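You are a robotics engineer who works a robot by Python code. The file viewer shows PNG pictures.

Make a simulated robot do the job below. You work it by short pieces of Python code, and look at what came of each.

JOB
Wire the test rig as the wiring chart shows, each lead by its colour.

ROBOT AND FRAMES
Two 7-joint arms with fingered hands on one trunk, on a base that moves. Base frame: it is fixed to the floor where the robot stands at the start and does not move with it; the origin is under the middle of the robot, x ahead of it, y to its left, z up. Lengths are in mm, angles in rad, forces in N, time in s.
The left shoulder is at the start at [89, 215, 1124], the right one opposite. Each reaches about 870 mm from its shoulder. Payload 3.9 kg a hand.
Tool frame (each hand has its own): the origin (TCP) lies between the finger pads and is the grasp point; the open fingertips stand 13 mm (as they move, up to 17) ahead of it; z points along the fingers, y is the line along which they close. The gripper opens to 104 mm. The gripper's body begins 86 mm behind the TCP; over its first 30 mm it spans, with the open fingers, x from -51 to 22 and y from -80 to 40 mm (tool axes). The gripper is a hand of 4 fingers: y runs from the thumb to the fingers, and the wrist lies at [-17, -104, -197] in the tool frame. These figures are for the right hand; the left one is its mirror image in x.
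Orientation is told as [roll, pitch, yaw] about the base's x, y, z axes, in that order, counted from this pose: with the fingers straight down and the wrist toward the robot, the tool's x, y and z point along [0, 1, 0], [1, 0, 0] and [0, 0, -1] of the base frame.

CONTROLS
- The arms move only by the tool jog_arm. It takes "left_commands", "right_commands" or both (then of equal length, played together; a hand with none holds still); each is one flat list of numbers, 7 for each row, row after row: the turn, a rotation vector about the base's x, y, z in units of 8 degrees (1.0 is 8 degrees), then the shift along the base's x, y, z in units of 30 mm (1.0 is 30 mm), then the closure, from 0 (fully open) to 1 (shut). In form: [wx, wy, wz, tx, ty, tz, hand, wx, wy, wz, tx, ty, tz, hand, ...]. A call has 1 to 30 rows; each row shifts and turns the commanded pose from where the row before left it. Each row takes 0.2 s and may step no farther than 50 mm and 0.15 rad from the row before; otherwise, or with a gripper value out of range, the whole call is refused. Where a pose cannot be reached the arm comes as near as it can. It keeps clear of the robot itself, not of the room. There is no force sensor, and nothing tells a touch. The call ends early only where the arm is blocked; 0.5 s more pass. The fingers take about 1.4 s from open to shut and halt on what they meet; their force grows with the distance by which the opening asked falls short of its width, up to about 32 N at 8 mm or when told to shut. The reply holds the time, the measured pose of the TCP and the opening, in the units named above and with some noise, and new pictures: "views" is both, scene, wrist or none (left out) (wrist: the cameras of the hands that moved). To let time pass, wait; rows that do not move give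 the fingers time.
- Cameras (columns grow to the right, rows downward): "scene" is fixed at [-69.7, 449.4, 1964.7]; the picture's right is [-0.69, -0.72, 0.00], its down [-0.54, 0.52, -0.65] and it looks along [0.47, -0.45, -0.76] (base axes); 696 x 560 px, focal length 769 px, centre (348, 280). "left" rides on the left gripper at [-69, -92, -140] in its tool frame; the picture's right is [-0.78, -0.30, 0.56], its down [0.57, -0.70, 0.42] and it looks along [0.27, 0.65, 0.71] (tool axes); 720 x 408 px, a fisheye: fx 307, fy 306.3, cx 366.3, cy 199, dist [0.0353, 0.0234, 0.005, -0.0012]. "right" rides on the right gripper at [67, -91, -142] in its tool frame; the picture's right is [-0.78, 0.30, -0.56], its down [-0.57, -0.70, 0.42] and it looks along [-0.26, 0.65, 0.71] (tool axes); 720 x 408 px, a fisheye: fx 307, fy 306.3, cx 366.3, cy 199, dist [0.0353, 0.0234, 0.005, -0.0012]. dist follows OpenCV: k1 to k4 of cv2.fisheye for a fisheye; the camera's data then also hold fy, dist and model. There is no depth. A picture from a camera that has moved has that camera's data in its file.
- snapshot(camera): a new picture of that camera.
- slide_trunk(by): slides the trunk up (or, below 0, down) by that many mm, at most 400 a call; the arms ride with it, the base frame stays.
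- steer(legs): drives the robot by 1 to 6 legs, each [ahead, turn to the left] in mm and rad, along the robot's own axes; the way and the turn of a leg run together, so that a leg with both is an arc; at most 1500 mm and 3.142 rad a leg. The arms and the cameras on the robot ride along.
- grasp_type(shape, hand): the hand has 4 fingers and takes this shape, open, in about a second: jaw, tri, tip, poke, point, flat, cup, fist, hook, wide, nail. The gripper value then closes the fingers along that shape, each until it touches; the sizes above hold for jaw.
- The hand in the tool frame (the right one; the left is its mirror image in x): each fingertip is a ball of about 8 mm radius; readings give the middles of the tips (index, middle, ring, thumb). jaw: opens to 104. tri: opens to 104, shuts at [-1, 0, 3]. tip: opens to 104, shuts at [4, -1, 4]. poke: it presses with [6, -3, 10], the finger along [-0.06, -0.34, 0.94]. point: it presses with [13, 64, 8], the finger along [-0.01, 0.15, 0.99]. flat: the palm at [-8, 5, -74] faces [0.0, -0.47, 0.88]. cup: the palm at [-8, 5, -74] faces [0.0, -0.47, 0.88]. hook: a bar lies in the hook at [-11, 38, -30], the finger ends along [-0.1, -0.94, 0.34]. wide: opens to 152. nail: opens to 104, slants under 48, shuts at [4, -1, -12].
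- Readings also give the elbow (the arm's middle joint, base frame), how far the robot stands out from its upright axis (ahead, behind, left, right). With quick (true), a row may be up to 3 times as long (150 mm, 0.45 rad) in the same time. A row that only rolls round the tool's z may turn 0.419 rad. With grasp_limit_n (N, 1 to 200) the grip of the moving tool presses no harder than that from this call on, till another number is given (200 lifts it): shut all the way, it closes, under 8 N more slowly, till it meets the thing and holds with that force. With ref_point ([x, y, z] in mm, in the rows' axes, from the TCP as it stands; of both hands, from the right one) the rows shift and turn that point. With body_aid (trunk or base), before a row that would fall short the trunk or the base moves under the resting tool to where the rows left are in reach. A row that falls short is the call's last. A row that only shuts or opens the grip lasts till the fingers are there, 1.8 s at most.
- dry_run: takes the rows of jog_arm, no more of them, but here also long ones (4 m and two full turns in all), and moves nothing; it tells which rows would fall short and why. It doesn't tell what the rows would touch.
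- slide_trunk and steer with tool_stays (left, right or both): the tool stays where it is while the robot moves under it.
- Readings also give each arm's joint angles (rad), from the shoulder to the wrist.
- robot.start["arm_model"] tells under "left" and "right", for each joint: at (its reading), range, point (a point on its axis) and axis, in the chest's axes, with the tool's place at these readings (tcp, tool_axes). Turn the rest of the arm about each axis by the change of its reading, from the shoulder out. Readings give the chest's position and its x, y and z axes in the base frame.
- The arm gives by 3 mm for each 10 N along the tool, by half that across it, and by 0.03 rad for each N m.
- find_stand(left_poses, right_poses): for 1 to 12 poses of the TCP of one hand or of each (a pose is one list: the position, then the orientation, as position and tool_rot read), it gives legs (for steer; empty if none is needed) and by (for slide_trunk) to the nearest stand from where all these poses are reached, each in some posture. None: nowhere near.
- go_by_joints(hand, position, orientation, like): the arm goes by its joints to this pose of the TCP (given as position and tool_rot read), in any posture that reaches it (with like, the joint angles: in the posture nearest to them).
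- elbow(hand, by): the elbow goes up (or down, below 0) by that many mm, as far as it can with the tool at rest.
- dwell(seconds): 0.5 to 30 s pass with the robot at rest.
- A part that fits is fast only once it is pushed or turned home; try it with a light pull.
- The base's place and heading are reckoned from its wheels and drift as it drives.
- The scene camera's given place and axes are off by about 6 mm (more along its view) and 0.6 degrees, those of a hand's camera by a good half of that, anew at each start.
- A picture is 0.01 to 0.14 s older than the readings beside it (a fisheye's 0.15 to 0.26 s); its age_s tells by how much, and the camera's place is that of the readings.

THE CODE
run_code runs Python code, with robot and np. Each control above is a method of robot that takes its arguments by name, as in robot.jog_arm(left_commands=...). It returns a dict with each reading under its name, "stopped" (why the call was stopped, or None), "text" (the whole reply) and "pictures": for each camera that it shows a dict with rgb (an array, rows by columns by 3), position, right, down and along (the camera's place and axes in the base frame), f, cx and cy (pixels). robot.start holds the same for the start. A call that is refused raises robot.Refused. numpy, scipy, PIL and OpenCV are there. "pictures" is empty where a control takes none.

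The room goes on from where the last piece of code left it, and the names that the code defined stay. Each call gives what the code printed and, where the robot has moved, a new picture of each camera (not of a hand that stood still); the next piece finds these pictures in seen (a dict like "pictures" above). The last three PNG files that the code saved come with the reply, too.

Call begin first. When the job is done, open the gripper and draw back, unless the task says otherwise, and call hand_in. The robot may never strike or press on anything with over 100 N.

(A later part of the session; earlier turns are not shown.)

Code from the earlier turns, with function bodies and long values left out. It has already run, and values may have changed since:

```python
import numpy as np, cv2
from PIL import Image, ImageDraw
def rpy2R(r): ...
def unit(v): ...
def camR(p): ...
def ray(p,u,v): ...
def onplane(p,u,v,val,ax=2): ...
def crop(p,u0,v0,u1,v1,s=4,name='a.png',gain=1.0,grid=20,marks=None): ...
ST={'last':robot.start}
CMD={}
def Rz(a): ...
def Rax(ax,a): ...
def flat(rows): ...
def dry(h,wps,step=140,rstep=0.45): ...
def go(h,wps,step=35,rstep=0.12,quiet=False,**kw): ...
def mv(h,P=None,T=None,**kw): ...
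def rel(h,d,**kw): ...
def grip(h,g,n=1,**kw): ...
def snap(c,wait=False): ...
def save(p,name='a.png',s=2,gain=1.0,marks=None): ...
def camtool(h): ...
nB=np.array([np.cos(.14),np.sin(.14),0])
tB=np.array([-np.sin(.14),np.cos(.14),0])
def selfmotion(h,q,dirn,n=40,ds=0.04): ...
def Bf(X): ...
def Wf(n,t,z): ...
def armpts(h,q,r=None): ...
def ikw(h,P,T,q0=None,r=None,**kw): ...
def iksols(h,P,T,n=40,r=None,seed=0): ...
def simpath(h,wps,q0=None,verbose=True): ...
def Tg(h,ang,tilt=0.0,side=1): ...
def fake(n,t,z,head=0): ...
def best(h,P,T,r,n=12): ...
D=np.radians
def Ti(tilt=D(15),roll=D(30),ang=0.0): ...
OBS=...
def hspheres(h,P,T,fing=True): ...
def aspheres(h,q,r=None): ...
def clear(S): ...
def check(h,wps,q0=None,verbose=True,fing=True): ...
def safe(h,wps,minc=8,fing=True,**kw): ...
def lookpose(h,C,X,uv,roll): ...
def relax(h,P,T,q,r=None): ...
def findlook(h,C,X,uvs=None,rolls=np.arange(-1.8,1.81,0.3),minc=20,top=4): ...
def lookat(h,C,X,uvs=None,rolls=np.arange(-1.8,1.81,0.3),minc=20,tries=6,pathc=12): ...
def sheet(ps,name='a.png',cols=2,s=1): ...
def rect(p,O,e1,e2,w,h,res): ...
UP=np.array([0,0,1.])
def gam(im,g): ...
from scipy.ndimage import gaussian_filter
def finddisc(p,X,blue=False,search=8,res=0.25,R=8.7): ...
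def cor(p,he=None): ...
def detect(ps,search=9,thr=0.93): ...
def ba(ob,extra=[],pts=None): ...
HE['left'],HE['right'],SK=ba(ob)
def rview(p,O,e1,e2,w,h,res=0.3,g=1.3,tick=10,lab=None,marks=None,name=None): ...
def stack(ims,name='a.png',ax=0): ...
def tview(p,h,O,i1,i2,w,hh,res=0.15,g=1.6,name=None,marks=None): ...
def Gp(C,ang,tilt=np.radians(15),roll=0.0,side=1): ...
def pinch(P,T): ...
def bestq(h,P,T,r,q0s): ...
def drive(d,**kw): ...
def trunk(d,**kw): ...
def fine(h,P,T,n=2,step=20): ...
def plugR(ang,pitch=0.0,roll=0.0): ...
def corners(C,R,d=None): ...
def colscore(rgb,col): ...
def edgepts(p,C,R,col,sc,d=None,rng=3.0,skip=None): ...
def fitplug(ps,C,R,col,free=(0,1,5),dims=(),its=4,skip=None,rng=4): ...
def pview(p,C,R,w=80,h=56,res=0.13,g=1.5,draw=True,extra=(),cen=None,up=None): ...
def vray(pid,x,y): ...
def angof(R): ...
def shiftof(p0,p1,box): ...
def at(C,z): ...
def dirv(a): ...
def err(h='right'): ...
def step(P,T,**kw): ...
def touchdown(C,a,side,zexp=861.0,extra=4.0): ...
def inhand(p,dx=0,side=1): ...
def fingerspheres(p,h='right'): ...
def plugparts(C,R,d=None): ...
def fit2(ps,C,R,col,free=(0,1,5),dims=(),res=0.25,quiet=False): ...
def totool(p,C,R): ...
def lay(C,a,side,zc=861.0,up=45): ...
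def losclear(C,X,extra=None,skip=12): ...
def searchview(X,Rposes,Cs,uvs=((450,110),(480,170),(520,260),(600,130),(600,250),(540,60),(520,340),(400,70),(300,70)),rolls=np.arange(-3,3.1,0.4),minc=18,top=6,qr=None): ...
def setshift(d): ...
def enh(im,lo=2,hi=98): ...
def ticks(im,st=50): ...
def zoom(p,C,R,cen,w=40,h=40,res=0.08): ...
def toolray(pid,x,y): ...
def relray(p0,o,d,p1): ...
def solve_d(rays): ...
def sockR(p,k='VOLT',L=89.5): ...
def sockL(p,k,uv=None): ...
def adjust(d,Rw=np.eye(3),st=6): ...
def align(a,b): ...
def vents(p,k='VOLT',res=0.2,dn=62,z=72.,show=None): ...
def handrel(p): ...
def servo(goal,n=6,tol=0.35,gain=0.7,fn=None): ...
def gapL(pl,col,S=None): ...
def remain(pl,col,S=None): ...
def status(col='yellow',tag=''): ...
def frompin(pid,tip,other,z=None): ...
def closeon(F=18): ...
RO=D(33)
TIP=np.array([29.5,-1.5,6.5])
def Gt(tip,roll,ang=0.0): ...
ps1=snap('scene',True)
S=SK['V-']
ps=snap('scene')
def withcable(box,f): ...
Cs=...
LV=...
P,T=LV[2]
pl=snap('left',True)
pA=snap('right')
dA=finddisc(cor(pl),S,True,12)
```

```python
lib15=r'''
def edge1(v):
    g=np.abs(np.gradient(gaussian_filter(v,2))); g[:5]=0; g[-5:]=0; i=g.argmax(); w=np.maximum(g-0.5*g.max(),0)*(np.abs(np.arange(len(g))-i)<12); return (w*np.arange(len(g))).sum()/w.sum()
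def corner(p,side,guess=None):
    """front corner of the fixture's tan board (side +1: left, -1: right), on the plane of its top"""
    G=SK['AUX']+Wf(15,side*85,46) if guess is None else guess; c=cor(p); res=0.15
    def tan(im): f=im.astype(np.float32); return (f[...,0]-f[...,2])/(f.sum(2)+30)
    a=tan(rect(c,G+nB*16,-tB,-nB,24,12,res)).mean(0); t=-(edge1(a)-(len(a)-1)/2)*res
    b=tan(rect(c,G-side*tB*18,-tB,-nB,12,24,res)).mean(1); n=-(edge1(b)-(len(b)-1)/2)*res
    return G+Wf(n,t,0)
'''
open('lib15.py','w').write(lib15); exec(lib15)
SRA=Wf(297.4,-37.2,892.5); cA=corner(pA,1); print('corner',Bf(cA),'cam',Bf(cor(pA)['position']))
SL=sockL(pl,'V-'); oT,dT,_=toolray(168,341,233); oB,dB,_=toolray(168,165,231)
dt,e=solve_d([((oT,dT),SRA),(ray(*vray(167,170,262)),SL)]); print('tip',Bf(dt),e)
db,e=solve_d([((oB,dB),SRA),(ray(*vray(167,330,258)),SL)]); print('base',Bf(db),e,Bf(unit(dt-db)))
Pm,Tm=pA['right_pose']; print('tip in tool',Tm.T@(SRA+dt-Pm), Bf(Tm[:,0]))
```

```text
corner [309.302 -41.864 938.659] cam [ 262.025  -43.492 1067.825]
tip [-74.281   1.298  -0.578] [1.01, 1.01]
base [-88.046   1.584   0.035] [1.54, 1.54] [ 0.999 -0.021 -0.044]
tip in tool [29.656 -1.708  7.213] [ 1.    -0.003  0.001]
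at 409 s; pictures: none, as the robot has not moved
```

```python
lib16=r'''
def match(a,b,res):
    a=gaussian_filter(a.astype(np.float32),(1,1,0)); b=gaussian_filter(b.astype(np.float32),(1,1,0))
    c=cv2.matchTemplate(b,a,cv2.TM_CCOEFF_NORMED); j,i=np.unravel_index(c.argmax(),c.shape)
    j=min(max(j,1),c.shape[0]-2); i=min(max(i,1),c.shape[1]-2)
    return np.array([i+0.5*(c[j,i-1]-c[j,i+1])/(c[j,i-1]-2*c[j,i]+c[j,i+1])-(c.shape[1]-1)/2,j+0.5*(c[j-1,i]-c[j+1,i])/(c[j-1,i]-2*c[j,i]+c[j+1,i])-(c.shape[0]-1)/2])*res,c.max()
J={}
def facetrack(pl):
    """where the socket is in this left picture, by its label"""
    O=J['SL']+UP*18; s,c=match(rect(cor(J['pl']),O,-tB,-UP,34,15,0.2),rect(cor(pl),O,-tB,-UP,46,27,0.2),0.2)
    return J['SL']-tB*s[0]-UP*s[1]
def measure(tag='',verbose=True):
    """pin tip from the socket: n and t by the right camera (as fixed in the hand), z and the plug's own n by the left"""
    pr=snap('right',True); pl=snap('left'); c=cor(pr); d=Bf(c['position']+camR(c)@J['tipc']-J['sockR'](pr)); S1=facetrack(pl)
    F0=J['SL']+Wf(*J['d0'])+J['F']; F1=S1+Wf(d[0],d[1],J['d0'][2])+J['F']
    s,cc=match(rect(cor(J['pl']),F0,-nB,-UP,*J['Fw'],0.2),rect(cor(pl),F1,-nB,-UP,J['Fw'][0]+14,J['Fw'][1]+12,0.2),0.2)
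    out=np.array([d[0],d[1],J['d0'][2]-s[1]]); J['last']=(pr,pl,S1); J['plugn']=d[0]-s[0]
    if verbose: print(tag,'hand',out.round(1),'plug n %.1f'%J['plugn'],'(%.2f)'%cc,'err',Bf(err()).round(1))
    return out
def setref(pr,pl,SL,tipray_R,tipuv_L):
    SR=J['sockR'](pr); (oR,dR),(oL,dL)=tipray_R,ray(*tipuv_L); side=unit(np.cross(dR,nB)); e1=unit(np.cross(dL,UP)); e2=np.cross(dL,e1); e3=np.cross(dR,side)
    A=np.array([side,e1,e2,0.5*e3]); b=np.array([side@(oR-SR),e1@(oL-SL),e2@(oL-SL),0.5*e3@(oR-SR)]); d=np.linalg.lstsq(A,b,rcond=None)[0]
    print('tip from socket',Bf(d).round(2),'res',(A@d-b).round(2))
    J.update(pl=pl,SL=SL,d0=Bf(d),tipc=camR(cor(pr)).T@(SR+d-cor(pr)['position']))
    J.setdefault('F',Wf(-24,6,3)); J.setdefault('Fw',(17,15))
def lview(pl,S=None,w=48,h=32,res=0.11,off=14):
    S=J['last'][2] if S is None else S
    return zoom(pl,S,plugR(0),S-off*nB,w=w,h=h,res=res)
'''
open('lib16.py','w').write(lib16); exec(lib16)
J.clear(); offc=SRA-cA; J['sockR']=lambda p: corner(p,1,cA)+offc
adjust(Wf(0,0,0),align(unit(Wf(1,-0.005,-0.028)),nB))
adjust(Wf(68,-1.3,0.5),st=12)
pr=snap('right',True); pl=snap('left'); SL=sockL(pl,'V-'); print(pr['id'],pl['id'],Bf(J['sockR'](pr)),Bf(SL))
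stack([zoom(pr,*inhand(pr,1.8,1),inhand(pr,18,1)[0]),lview(pl,SL,res=0.08,h=40)],'a.png',1)
```

```text
169 170 [297.721 -37.451 892.5  ] [295.083 -36.026 891.696]
at 411 s; pictures: scene, right, a.png
```

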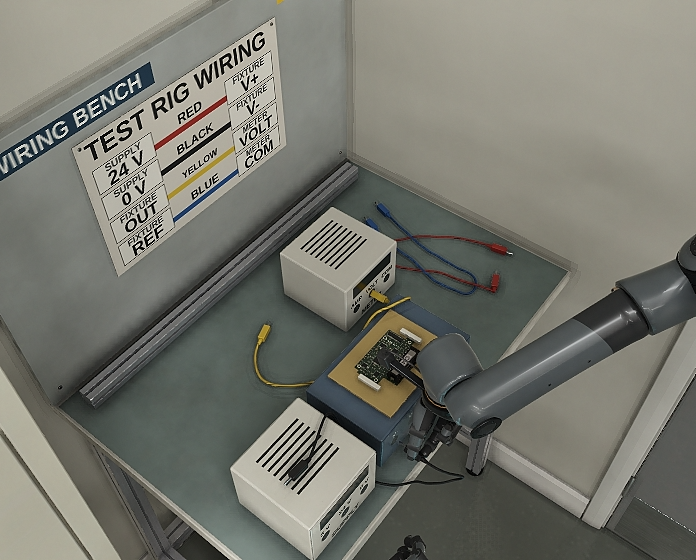

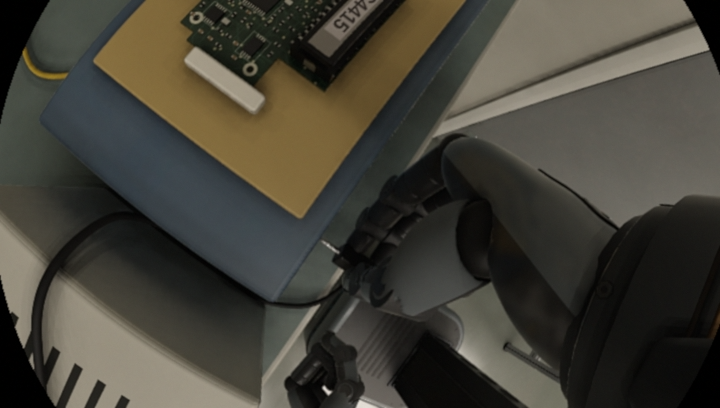

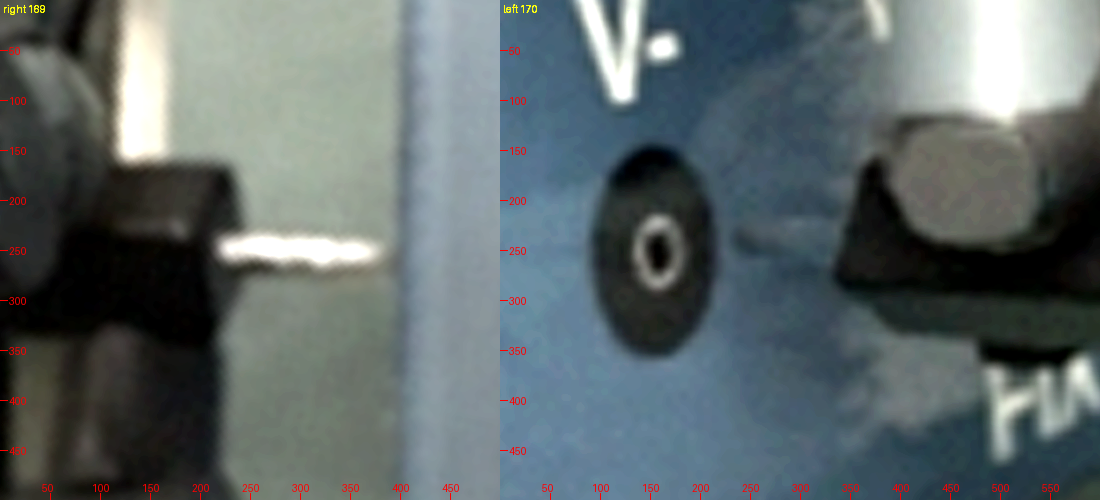

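```python
J['F']=Wf(-23,7,3); J['Fw']=(17,15)
setref(pr,pl,SL,toolray(169,390,252)[:2],vray(170,234,237))
def approach(goal=(0,0),n0=-2.0):
    for i in range(7):
        r=measure('a%d'%i); e=np.array([n0,*goal])-r
        if np.abs(e[1:]).max()<0.4 and abs(e[0])<1.2: break
        adjust(Wf(*np.clip(0.75*e,-4,4)))
def push(n,dn=1.4,goal=(0,0),stop=None,k=0.5,maxerr=8.5):
    e0=J.setdefault('e0',Bf(err())[0]); r=None
    for i in range(n):
        c=np.zeros(2) if r is None else np.clip(k*(np.array(goal)-r[1:]),-0.7,0.7)
        adjust(Wf(dn,*c)); r=measure('p%d'%i)
        if stop is not None and J['plugn']>stop: break
        if e0-Bf(err())[0]>maxerr: print('resisting'); break
approach(); im0=lview(J['last'][1]); push(4,maxerr=3.5)
stack([im0,lview(J['last'][1])],'a.png',1)
```

```text
tip from socket [-7.58 -0.62  1.01] res [-0.12  0.21 -0.03 -0.35]
a0 hand [-7.7 -0.7  0.8] plug n -7.6 (0.99) err [ 0.1 -0.7  0.8]
a1 hand [-3.8  0.2  0.1] plug n -3.9 (0.98) err [ 0.9 -0.2  2.8]
a2 hand [-2.2 -0.  -0.2] plug n -2.0 (0.98) err [ 0.4 -1.3  0.5]
p0 hand [-1.3  0.5 -0.4] plug n -1.1 (0.97) err [ 0.6 -0.2  0.4]
p1 hand [ 0.6 -0.2  0.3] plug n 0.9 (0.96) err [ 0.8 -0.2  1.8]
p2 hand [ 2.4  0.3 -0.3] plug n 2.0 (0.95) err [ 0.2 -0.6  0.5]
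p3 hand [ 3.1  0.2 -0.2] plug n 2.7 (0.94) err [-0.9 -0.8  0.9]
at 418 s; pictures: scene, right, a.png
```

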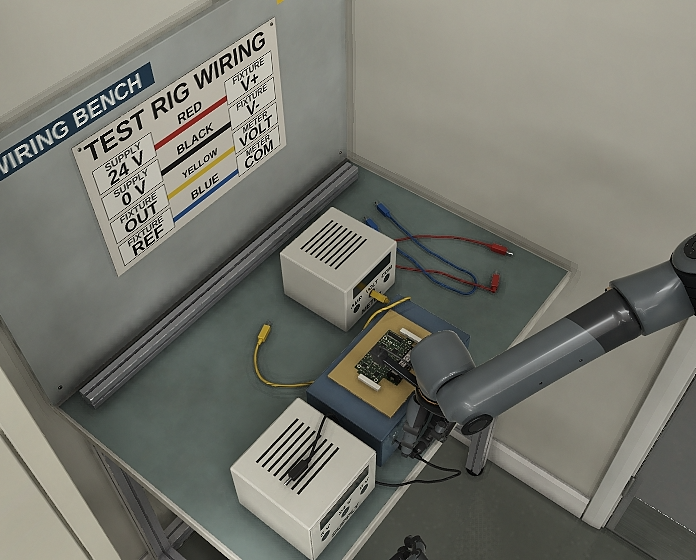

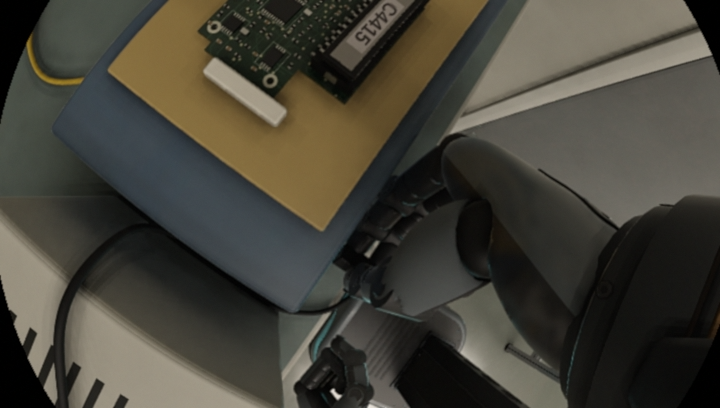

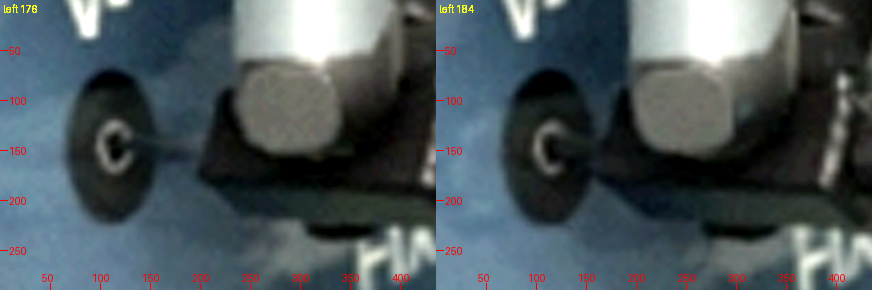

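```python
push(7,stop=7.6,maxerr=6)
lview(J['last'][1],res=0.08).save('a.png'); print(ST['last']['right_fingertips'])
```

```text
p0 hand [ 3.8  0.2 -0.4] plug n 3.3 (0.93) err [-1.4 -0.1  2.2]
p1 hand [ 4.6 -0.2 -0.3] plug n 3.7 (0.92) err [-1.2 -0.3  0.5]
p2 hand [ 7.2  0.2 -0.1] plug n 6.3 (0.90) err [-0.7  0.6  0.3]
p3 hand [ 7.5  0.  -0.1] plug n 6.6 (0.89) err [-1.7  0.3  0.4]
p4 hand [ 8.1  0.1 -0. ] plug n 7.2 (0.88) err [-2.5  0.8  0.3]
p5 hand [ 8.8 -0.2  0.1] plug n 8.0 (0.88) err [-2.8 -0.6  0.7]
[[7.1, 11.3, 4.3], [-10.8, 10.8, 4.1], [-29.6, -3.6, -64.0], [0.0, -12.4, 3.0]]
at 424 s; pictures: scene, right, a.png
```

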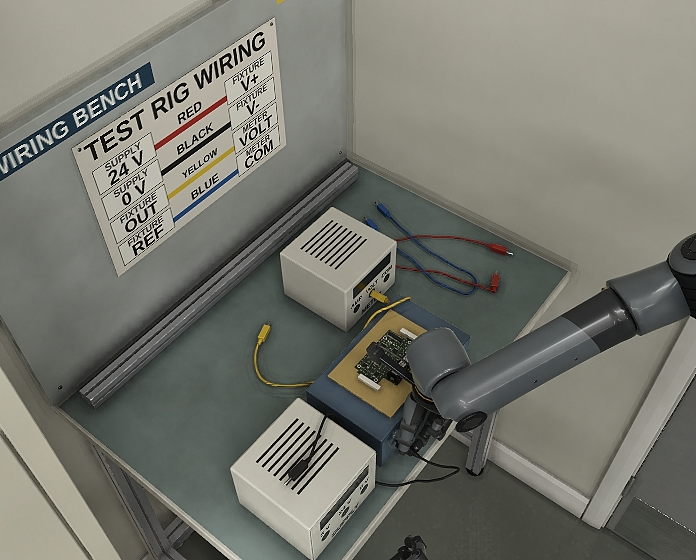

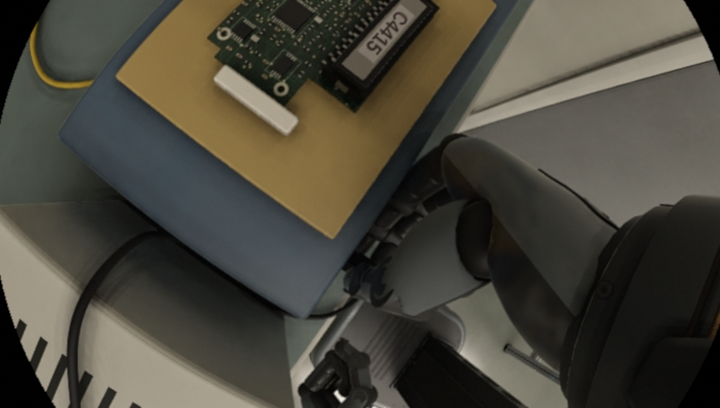

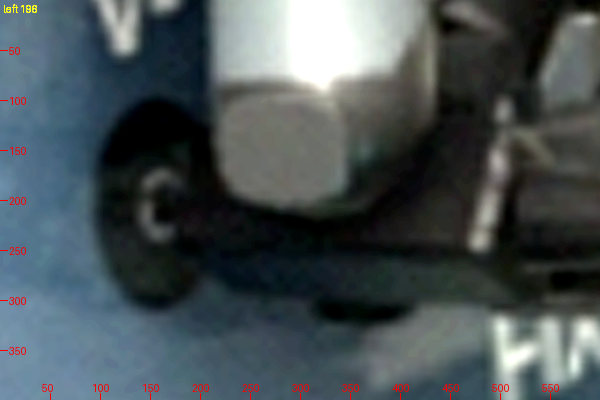

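```python
def regrasp(back=8.5):
    e=J['e0']-Bf(err())[0]; adjust(Wf(-max(0,min(e,4))*0.8,0,0)); r0=measure('eased')
    grip('right',1.0,grasp_limit_n=3); grip('right',0.81,grasp_limit_n=200)
    Tc=CMD['right'][1]; dv=Wf(-back,0,0)+Tc[:,2]*2.5-Tc[:,1]*1.0; adjust(dv); goal=r0+Bf(dv)
    for i in range(2):
        pr=snap('right',True); c=cor(pr); d=Bf(c['position']+camR(c)@J['tipc']-J['sockR'](pr)); e=goal-d; e[2]=0; print('open',d.round(1))
        if np.abs(e).max()<0.6: break
        adjust(Wf(*(0.8*e)))
    grip('right',1.0,n=2,grasp_limit_n=5); grip('right',1.0,n=2,grasp_limit_n=20)
    pr=snap('right',True); pl=snap('left'); c=cor(pr); d=Bf(c['position']+camR(c)@J['tipc']-J['sockR'](pr)); S1=facetrack(pl)
    J.update(pl=pl,SL=S1,d0=np.array([d[0],d[1],goal[2]])); J['last']=(pr,pl,S1); J['gain']=r0[0]-d[0]; J['goal']=J['d0'][1:].copy(); print('regripped; plug is ahead of the hand reading by %.1f'%J['gain'],J['d0'].round(1))
def home(target=14.0,n=12,maxerr=9.5):
    hist=[]; r=None
    for i in range(n):
        wig=0.8*(-1)**i if (i>1 and hist[-1]-hist[-2]<0.5) else 0
        c=np.zeros(2) if r is None else np.clip(0.4*(J['goal']-r[1:]),-0.6,0.6)
        adjust(Wf(1.5,c[0]+wig,c[1])); r=measure('h%d'%i); hist.append(J['plugn']+J['gain']); f=J['e0']-Bf(err())[0]
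        if len(hist)>2 and hist[-1]>target-1.5 and hist[-1]-hist[-3]<0.6: print('bottomed at %.1f, push %.1f'%(hist[-1],f)); return True
        if f>maxerr: print('push limit at %.1f'%hist[-1]); return False
    print('depth',np.round(hist,1)); return False
regrasp(); im0=lview(J['last'][1]); home()
stack([im0,lview(J['last'][1])],'a.png',1)
```

```text
eased hand [8.7 0.1 0.5] plug n 8.3 (0.88) err [-0.7 -0.3  1. ]
right grip 1.0 w 5.5 tips [[7.1, 11.3, 4.3], [-10.8, 10.8, 4.1], [-29.6, -3.6, -64.0], [0.0, -12.4, 3.0]]
right grip 0.81 w 18.2 tips [[7.9, 17.6, 4.4], [-10.8, 17.0, 4.8], [-30.6, -7.3, -54.4], [0.7, -19.1, 4.0]]
open [ 0.7  1.5 -0.3]
open [0.4 2.4 0.5]
right grip 1.0 w 3.4 tips [[7.7, 11.9, 4.5], [-10.9, 10.6, 4.2], [-29.6, -7.1, -57.9], [-0.2, -12.0, 2.7]]
right grip 1.0 w 3.4 tips [[8.2, 11.6, 3.8], [-11.0, 10.5, 3.4], [-29.7, -4.3, -64.1], [-1.3, -10.4, 2.6]]
regripped; plug is ahead of the hand reading by 8.3 [ 0.5  2.1 -1.1]
h0 hand [ 0.6  2.2 -1.4] plug n 0.6 (1.00) err [-1.7 -0.8  0.6]
h1 hand [ 0.6  2.  -1.2] plug n 0.7 (1.00) err [-2.9 -0.8  0.6]
h2 hand [ 1.1  2.5 -2. ] plug n 0.8 (0.99) err [-4.6 -1.4 -0. ]
h3 hand [ 1.6  1.9 -1.8] plug n 1.2 (0.99) err [-4.6 -1.4 -0.3]
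h4 hand [ 2.7  2.  -2. ] plug n 1.9 (0.99) err [-4.6 -1.7 -0.7]
h5 hand [ 3.   2.1 -1.5] plug n 2.3 (0.99) err [-5.6 -2.5 -0.6]
h6 hand [ 6.1  2.4 -1.1] plug n 5.4 (0.99) err [-5.  -1.8 -0.9]
h7 hand [ 6.8  2.4 -1.4] plug n 6.2 (0.99) err [-5.8 -2.2 -0.3]
h8 hand [ 6.9  2.3 -1.1] plug n 6.2 (0.99) err [-7.2 -2.2 -0.1]
h9 hand [ 7.5  2.2 -1.4] plug n 6.3 (0.99) err [-8.4 -1.5 -0.5]
bottomed at 14.5, push 8.8
at 441 s; pictures: scene, a.png
```

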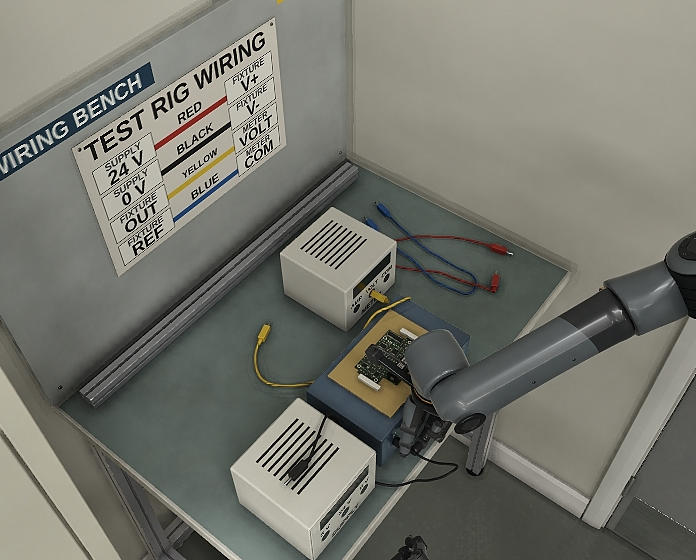

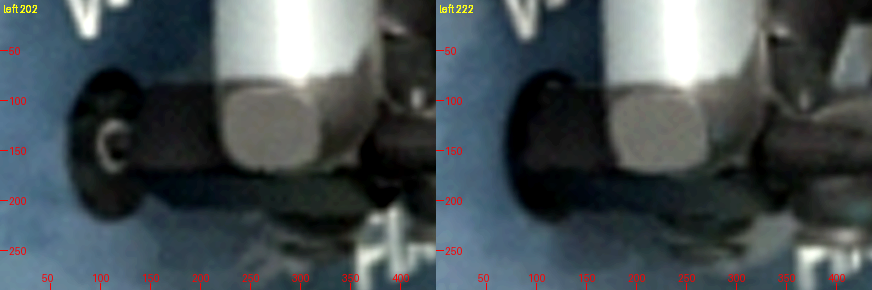

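```python
def release(up=90,back=10):
    f=J['e0']-Bf(err())[0]; adjust(Wf(-f,0,0),st=3); measure('relaxed'); adjust(Wf(-2,0,0)); measure('pull'); adjust(Wf(2,0,0))
    grip('right',1.0,grasp_limit_n=3); grip('right',0.79,grasp_limit_n=200)
    Pc,Tc=CMD['right']; step(Pc-2*nB,Tc); step(Pc-4*nB-Tc[:,2]*30,Tc,st=10); step(Pc-back*nB-Tc[:,2]*50+up*UP,Tc)
release(); pl=snap('left',True)
im=pview(pl,J['last'][2]-15*nB,plugR(0),w=70,h=45,res=0.1,g=2.0,draw=False,extra=[J['last'][2],J['last'][2]-30*nB]); im.save('a.png')
```

```text
relaxed hand [ 6.5  2.4 -0.8] plug n 5.9 (0.99) err [-0.5 -1.6 -1.5]
pull hand [ 6.1  2.6 -0.9] plug n 5.8 (0.99) err [ 1.2 -1.3 -1.5]
right grip 1.0 w 3.6 tips [[8.3, 12.9, 5.1], [-11.0, 10.9, 4.1], [-30.1, -4.0, -63.4], [0.4, -11.5, 3.2]]
right grip 0.79 w 21.6 tips [[8.0, 18.6, 2.7], [-11.0, 18.6, 3.8], [-30.0, -6.9, -54.0], [0.3, -20.2, 2.6]]
at 450 s; pictures: scene, right, a.png
```

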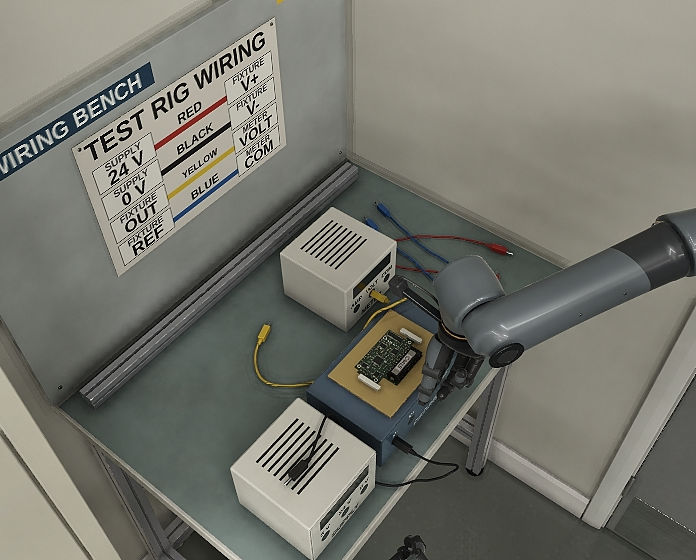

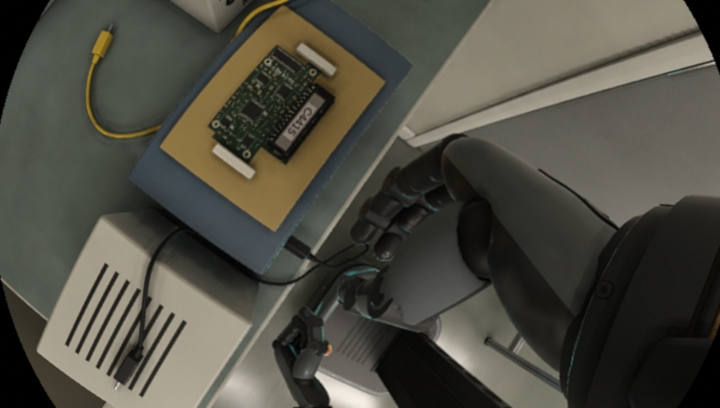

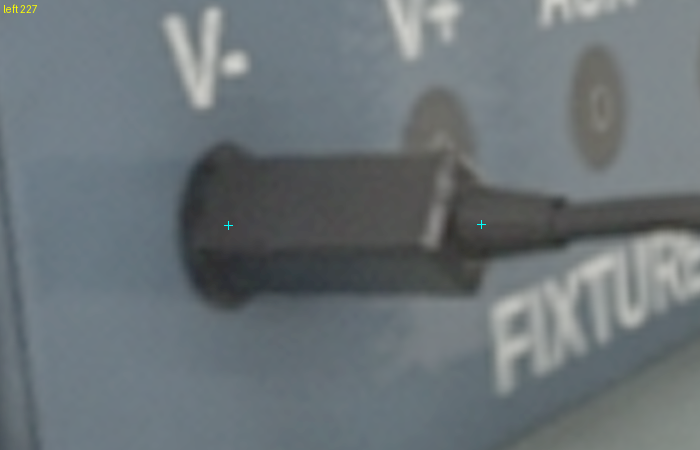

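```python
LREL=(CMD['left'][0]-SK['V-'],CMD['left'][1])
assert safe('left',[(SK['0V']+LREL[0],LREL[1])],minc=14)
pr=snap('right'); C=onplane(cor(pr),130,364,969); print(Bf(C)); a=D(92); grip('right',0.76)
assert safe('right',[Gp(Wf(300,0,1060),D(50),0,D(15)),Gp(at(C,1035),a,0,0)])
p=snap('right',True); ticks(pview(p,C,plugR(a),w=80,h=56,res=0.1,g=1.5)).save('a.png'); print(p['id'])
```

```text
chk [170. 124. 786.] hand (25.7, 'bench', 6) arm (97.9, 'bench', 14) other 224 e 0.000 q [ 0.01  0.4  -0.84  1.16 -1.26  0.29 -2.79]
left at [150.  144.8 783.9] err [-1.16  -1.299 -2.329] rerr [ 0.003 -0.001 -0.003] w 0.0 q [0.002, 0.386, -0.838, 1.155, -1.265, 0.288, -2.803]
[355.068 118.126 969.   ]
right grip 0.76 w 24.0 tips [[8.9, 20.0, 3.2], [-10.4, 19.5, 4.0], [-30.0, -6.9, -54.0], [-0.2, -21.5, 3.3]]
chk [ 301.    0. 1063.] hand (72.8, 'pcb2', 19) arm (193.0, 'wall', 4) other 257 e 0.001 q [ 1.13  1.1  -1.34  2.08  1.   -1.49  1.97]
chk [ 355.  119. 1038.] hand (60.3, 'sup', 20) arm (219.9, 'sup', 14) other 204 e 0.000 q [ 1.19  0.84 -1.52  1.89  0.6  -1.15  1.55]
right at [ 334.8  170.2 1037.5] err [-0.153  2.796 -0.8  ] rerr [-0.004  0.003  0.002] w 23.9 q [1.183, 0.829, -1.508, 1.887, 0.595, -1.154, 1.545]
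229
at 456 s; pictures: scene, right, left, a.png
```

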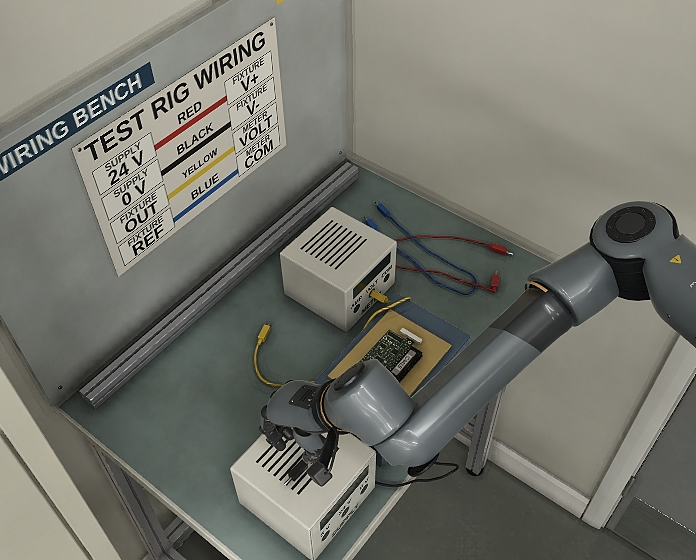

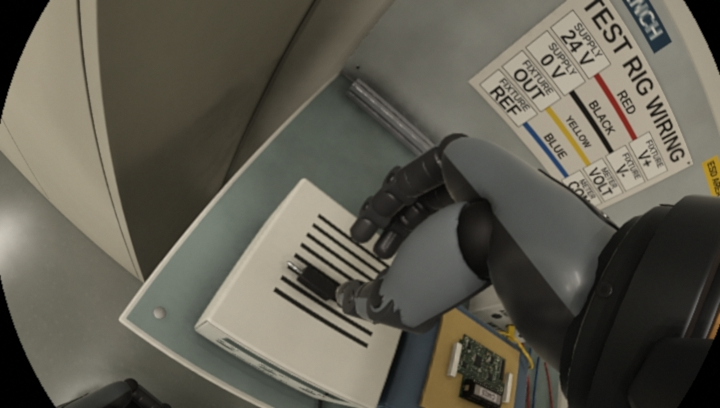

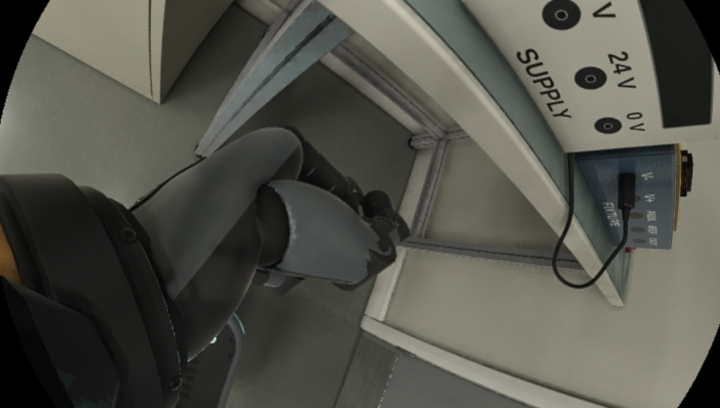

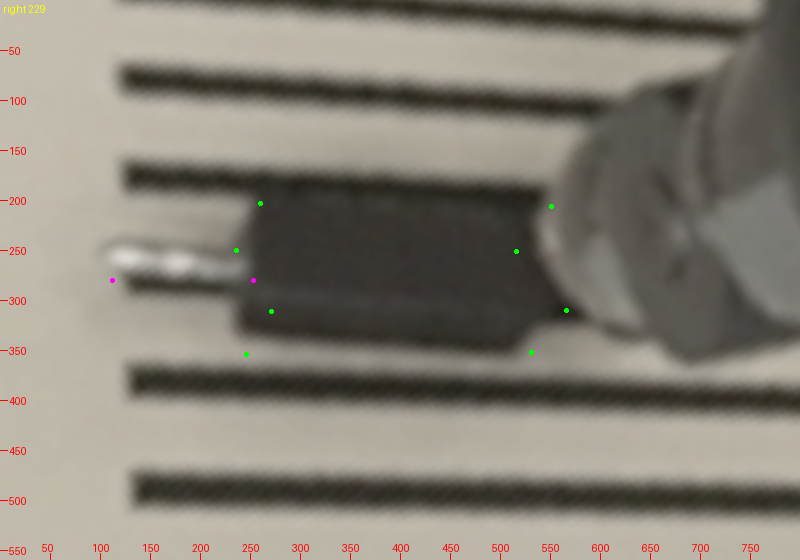

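```python
K1=frompin(229,(99,256),(400,279),969); a=angof(K1[1])
step(*Gp(at(K1[0]-1.9*dirv(a),1000),a,0,0))
zc,off=touchdown(K1[0]-1.9*dirv(a),a,1,972)
p=snap('right',True); pview(p,*inhand(p,1.8,1),w=70,h=56,res=0.13,g=1.8).save('a.png')
```

```text
pin fit [355.3 119.9 969. ] 87.4
off [-0.3 -0.4 -0.9] log [(3.0, 0.2), (1.5, 1.4), (0.0, 2.8)] contact z 974.8
at 463 s; pictures: scene, right, a.png
```

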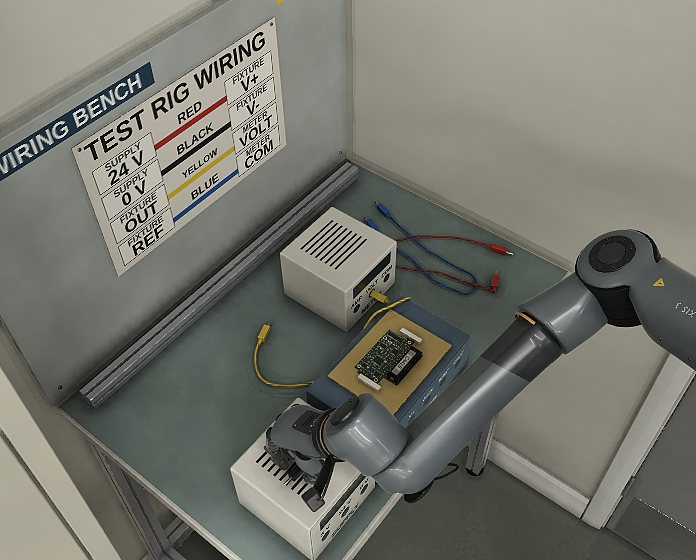

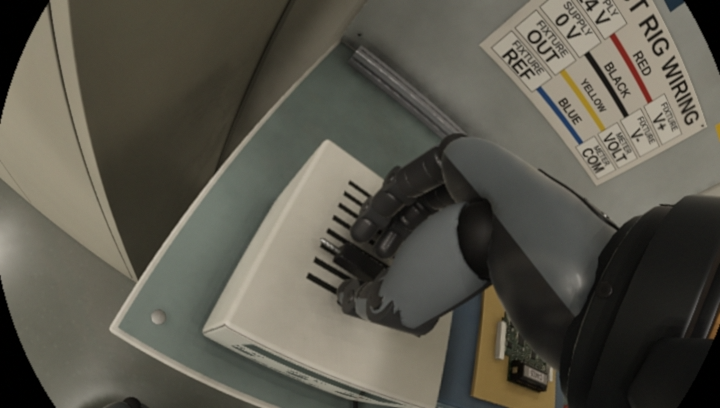

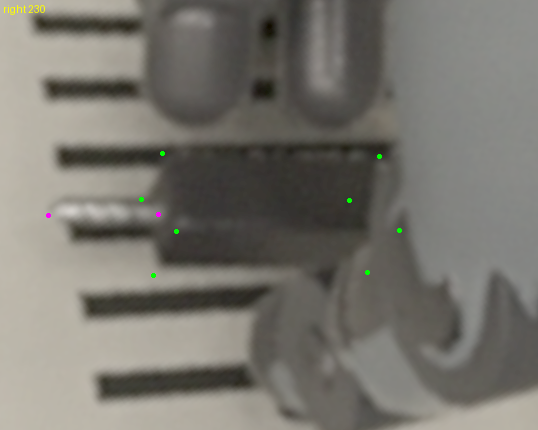

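```python
closeon(); S=SK['0V']
assert safe('right',[Gp(Wf(330,70,1100),D(70),0,0),Gp(Wf(200,40,1060),D(25),0,D(25)),Gt(S-85*nB+60*UP,RO),Gt(S-80*nB,RO)],step=15,rstep=0.07)
pA=snap('right',True); pl=snap('left')
stack([zoom(pA,*inhand(pA,1.8,1),inhand(pA,22,1)[0]),zoom(pl,*inhand(pl,1.8,1),inhand(pl,18,1)[0],w=50,h=40)],'a.png',1)
rview(cor(pA),S+Wf(5,20,0),-tB,-nB,100,40,0.1,lab=(-1,-1),name='b.png',tick=5,g=1.2); print(pA['id'],pl['id'])
```

```text
right grip 1.0 w 5.3 tips [[8.3, 12.1, 4.9], [-11.2, 10.9, 3.8], [-29.6, -6.9, -59.5], [-0.2, -12.6, 3.2]]
right grip 1.0 w 5.8 tips [[8.7, 11.8, 3.1], [-11.2, 9.0, 4.4], [-29.7, -4.5, -64.4], [-0.4, -11.6, 3.4]]
chk [ 330.   71. 1103.] hand (49.6, 'sup', 20) arm (210.6, 'sup', 14) other 205 e 0.000 q [ 1.22  0.94 -1.4   2.08  0.72 -1.51  1.82]
chk [ 201.   39. 1063.] hand (99.5, 'sup', 19) arm (226.1, 'wall', 4) other 200 e 0.000 q [ 0.95  1.1  -1.17  2.33  1.15 -1.68  2.53]
chk [170.  53. 957.] hand (84.5, 'sup', 18) arm (198.9, 'sup', 14) other 140 e 0.000 q [ 0.71  1.02 -1.26  2.26  0.94 -1.49  2.94]
chk [175.  53. 897.] hand (60.1, 'bench', 19) arm (147.0, 'sup', 14) other 101 e 0.000 q [ 0.66  0.94 -1.34  2.1   0.83 -1.39  2.91]
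right at [165.   76.5 898.6] err [-1.089 -0.819  1.677] rerr [-0.001 -0.002 -0.006] w 5.8 q [0.656, 0.944, -1.346, 2.105, 0.826, -1.386, 2.918]
231 232
at 477 s; pictures: scene, right, a.png, b.png
```

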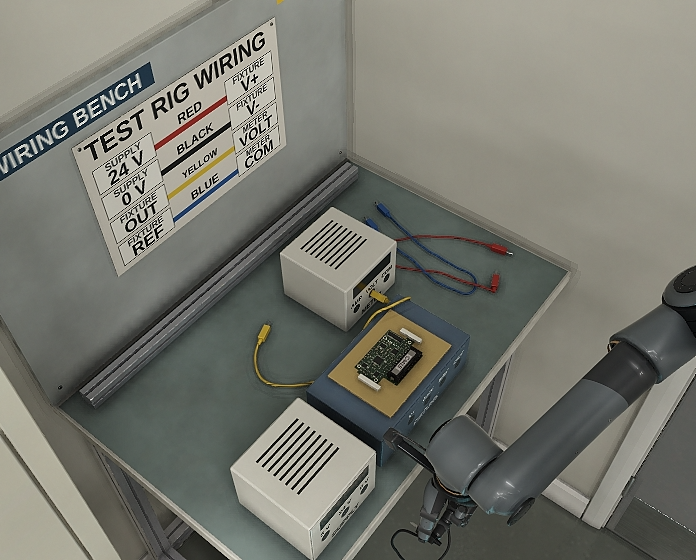

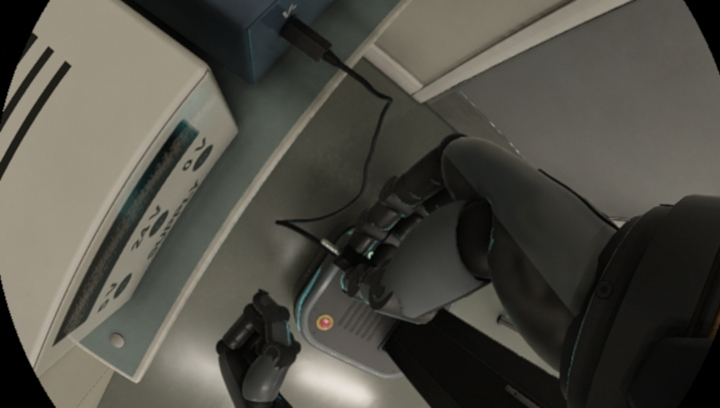

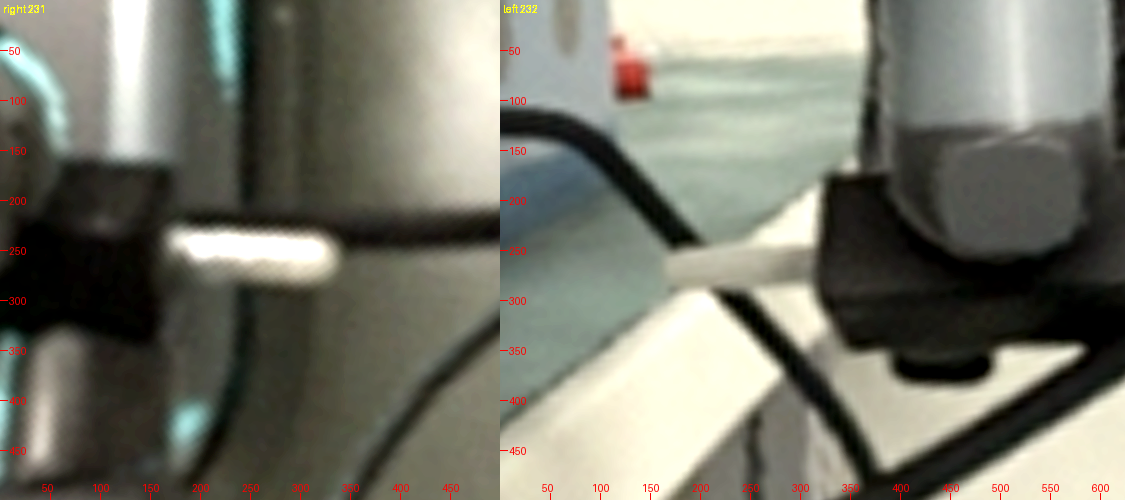

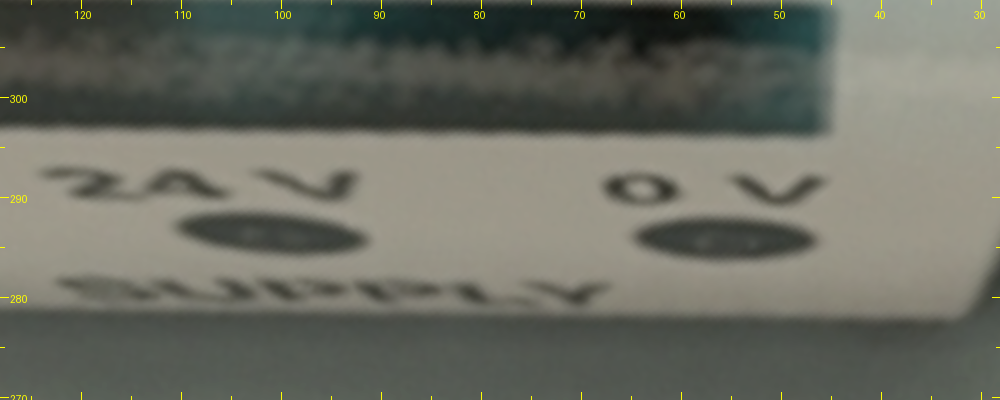

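```python
def sockV(p,mid,dt,L=89.5):
    v=vents(p,mid); c=Bf(cor(p)['position']); s=L/v[:,2].mean(); z0=SK[mid][2]+72
    n=c[0]+(v[:,0].min()-c[0])*s; t=c[1]+(v[:,1].mean()-c[1])*s; z=c[2]+(z0-c[2])*s
    return Wf(n-47,t+dt,z-72)
def prealign(pA,pl,k,SRA,tipR,baseR,tipL,baseL,gap=7,face=-0.008):
    SL=sockL(pl,k); a=pA['id']; b=pl['id']
    dt,e=solve_d([(toolray(a,*tipR)[:2],SRA),(ray(*vray(b,*tipL)),SL)])
    def plane(pid,u,v): return unit(np.cross(ray(*vray(pid,*u))[1],ray(*vray(pid,*v))[1]))
    d=unit(np.cross(plane(a,tipR,baseR),plane(b,tipL,baseL))); d*=np.sign(d@nB)
    Pm,Tm=pA['right_pose']; TIP[:]=Tm.T@(SRA+dt-Pm); print('tip',Bf(dt),e,'dir',Bf(d),'in tool',TIP)
    adjust(Wf(0,0,0),align(d,unit(Wf(1,face,0)))); adjust(-dt-gap*nB,st=12)
J.clear(); J['sockR']=lambda p: sockV(p,'24V',-44.9)
prealign(pA,pl,'0V',Wf(285.8,55.4,892.3),(342,256),(165,253),(163,270),(315,262))
pr=snap('right',True); pl=snap('left'); SL=sockL(pl,'0V'); print(pr['id'],pl['id'],Bf(J['sockR'](pr)),Bf(SL),vents(pr,'24V'))
stack([zoom(pr,*inhand(pr,1.8,1),inhand(pr,18,1)[0]),lview(pl,SL,res=0.08,h=40)],'a.png',1)
```

```text
tip [-82.008   0.343  -0.078] [0.91, 0.91] dir [ 0.998 -0.02  -0.053] in tool [29.441  0.407  7.08 ]
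233 234 [286.473  55.775 893.827] [284.345  57.986 891.735] [[356.189 101.421  90.979]
 [345.089 101.544  90.978]
 [333.889 101.69   91.023]]
at 480 s; pictures: scene, right, a.png
```

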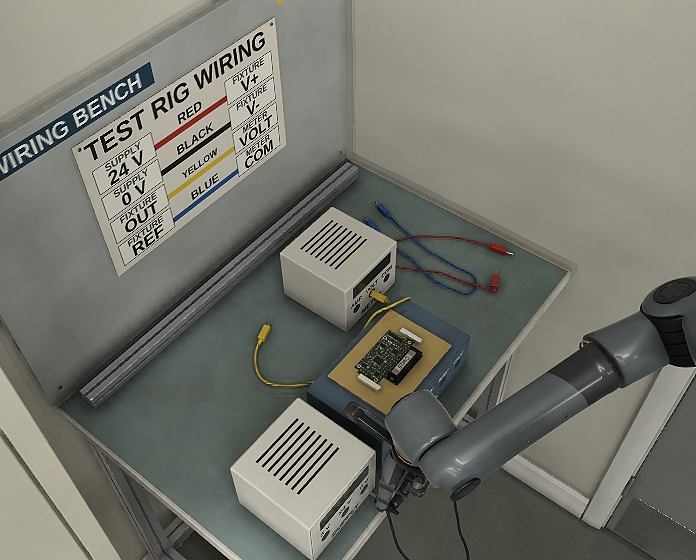

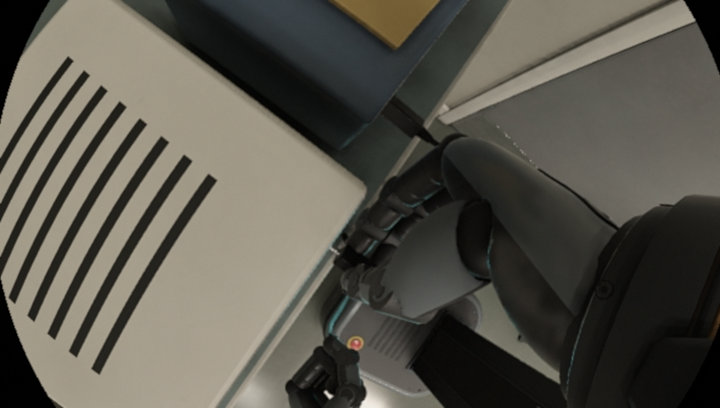

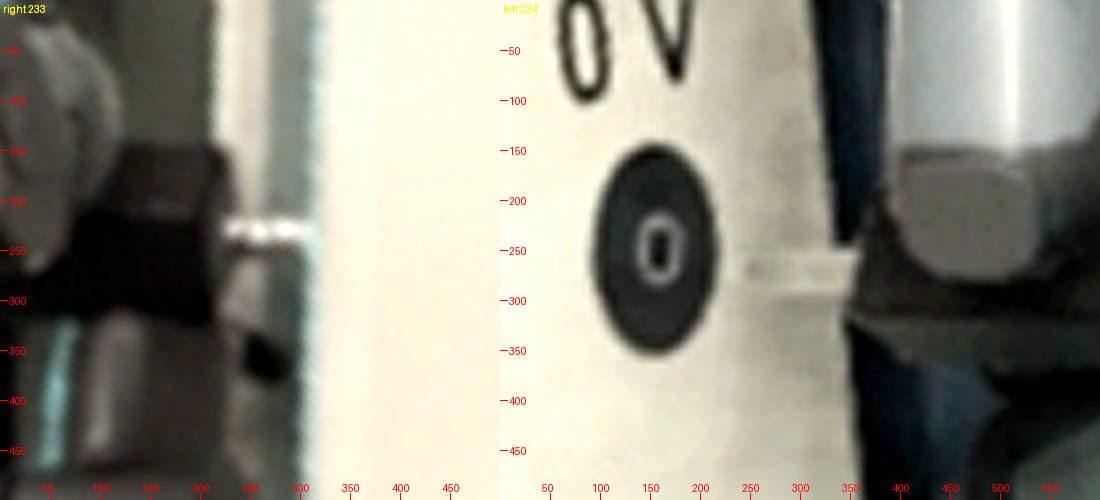

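```python
def rawshift(p0,p1,box=(334,247,372,275)):
    u0,v0,u1,v1=box; f=lambda p,m: cv2.resize(p['rgb'][v0-m:v1+m,u0-m:u1+m],None,fx=4,fy=4,interpolation=cv2.INTER_CUBIC)
    return match(f(p0,0),f(p1,4),0.25)
print('plug shift px',rawshift(pA,pr,(340,250,372,275)),[ (p['right_pose'][1].T@(p['position']-p['right_pose'][0])).round(1) for p in(pA,pr)])
stack([crop(p,310,225,380,285,6,None,1.6,grid=10) for p in(pA,pr)],'b.png',1)
J['sockR']=lambda p: sockV(p,'24V',-44.9+0.6); J['F']=Wf(-23,7,3); J['Fw']=(17,15)
setref(pr,pl,SL,relray(pA,*toolray(pA['id'],342,256)[:2],pr),vray(234,238,270))
```

```text
plug shift px (array([-1.275, -2.555]), np.float32(0.5465733)) [array([  67. ,  -90.4, -143. ]), array([  67.3,  -90.8, -141.6])]
tip from socket [-7.08 -1.41 -1.88] res [-0.13  0.22 -0.03 -0.36]
at 480 s; pictures: b.png
```

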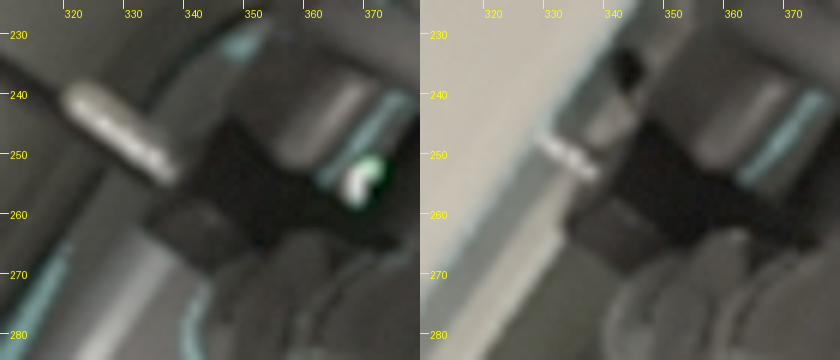

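```python
approach(); im0=lview(J['last'][1]); push(4,maxerr=3.5)
if J['plugn']>1.8: push(7,stop=7.0,maxerr=5.5)
stack([im0,lview(J['last'][1])],'a.png',1)
```

```text
a0 hand [-7.1 -1.4 -1.9] plug n -7.0 (0.99) err [-1.  -2.6  0.2]
a1 hand [-4.1 -0.2 10.1] plug n -5.7 (0.64) err [-1.4 -2.6  0.4]
a2 hand [-2.1  0.6  4.2] plug n -5.0 (0.74) err [-0.7 -1.8 -0.7]
a3 hand [-1.7  0.   1.4] plug n -4.1 (0.75) err [ 0.2 -1.  -0.6]
a4 hand [-2.7  0.2  0.3] plug n -5.4 (0.77) err [-2.3 -1.9  0.3]
p0 hand [-0.7  0.5  0.1] plug n -2.8 (0.74) err [-1.9 -1.2 -0.7]
p1 hand [1.1 0.4 0.1] plug n -1.4 (0.75) err [-1.3 -0.6  0.3]
p2 hand [ 1.1  0.7 -0.9] plug n -1.0 (0.74) err [-1.8 -1.6 -1.7]
p3 hand [ 1.4  0.2 -1. ] plug n -0.8 (0.75) err [-3.9 -0.6 -1.9]
at 489 s; pictures: scene, right, a.png
```

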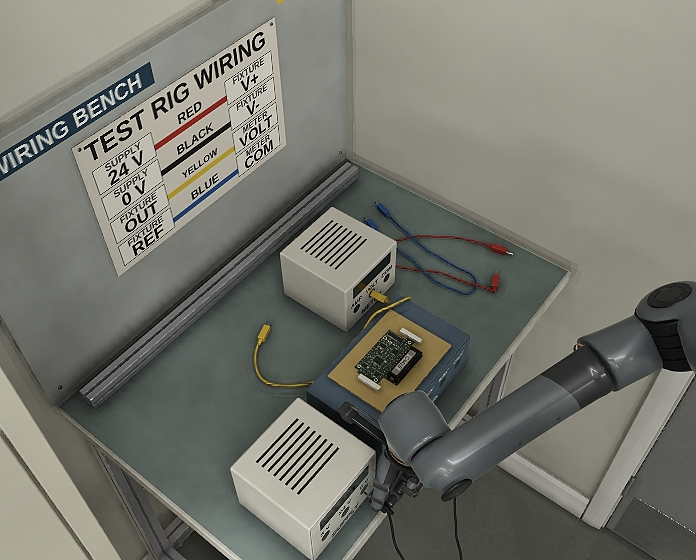

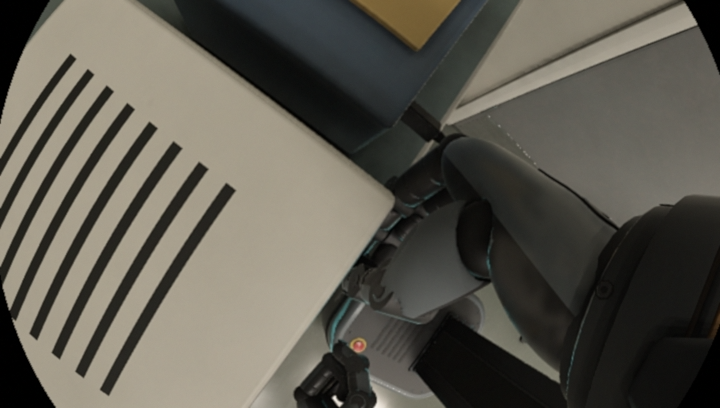

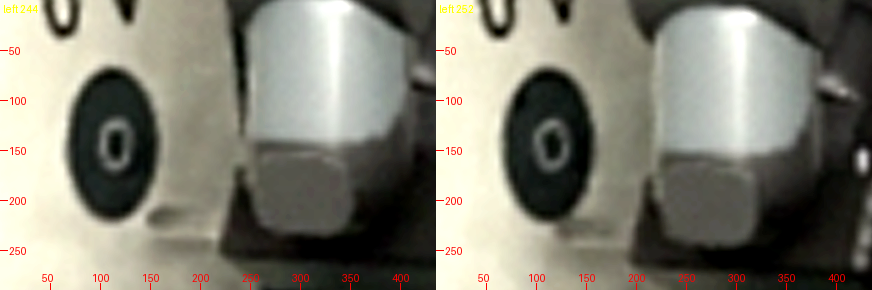

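```python
adjust(Wf(-8,0,0)); adjust(Wf(0,0,9))
def measure(tag='',verbose=True):
    pr=snap('right',True); pl=snap('left'); c=cor(pr); tip=c['position']+camR(c)@J['tipc']; d=Bf(tip-J['sockR'](pr)); S1=facetrack(pl)
    J.setdefault('zref',tip[2]-J['d0'][2]); zr=tip[2]-J['zref']
    F0=J['SL']+Wf(*J['d0'])+J['F']; F1=S1+Wf(d[0],d[1],zr)+J['F']
    s,cc=match(rect(cor(J['pl']),F0,-nB,-UP,*J['Fw'],0.2),rect(cor(pl),F1,-nB,-UP,J['Fw'][0]+7,J['Fw'][1]+7,0.2),0.2)
    good=cc>0.8 and abs(s[1])<2.8
    if not good: s=np.zeros(2)
    out=np.array([d[0],d[1],zr-s[1]]); J['last']=(pr,pl,S1); J['plugn']=d[0]-s[0]
    if verbose: print(tag,'hand',out.round(1),'zR %.1f'%d[2],'plug n %.1f'%J['plugn'],'(%.2f%s)'%(cc,'' if good else ' BAD'),'err',Bf(err()).round(1))
    return out
_setref=setref
def setref(pr,pl,SL,a,b):
    _setref(pr,pl,SL,a,b); c=cor(pr); J['zref']=(c['position']+camR(c)@J['tipc'])[2]-J['d0'][2]; J.pop('e0',None)
pr=snap('right',True); pl=snap('left'); SL=sockL(pl,'0V'); print(pr['id'],pl['id'])
Pm,Tm=pr['right_pose']; tipw=Pm+Tm@TIP
tm=Image.fromarray(gam(rect(cor(pl),SL+(tipw-J['sockR'](pr))+Wf(-29,9,8),-nB,-UP,14,15,0.05),1.4))
stack([lview(pl,SL,res=0.08,h=40),tm,crop(pr,310,225,380,285,5,None,1.6,grid=10)],'a.png',1)
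```

```text
253 254
at 491 s; pictures: scene, right, a.png
```

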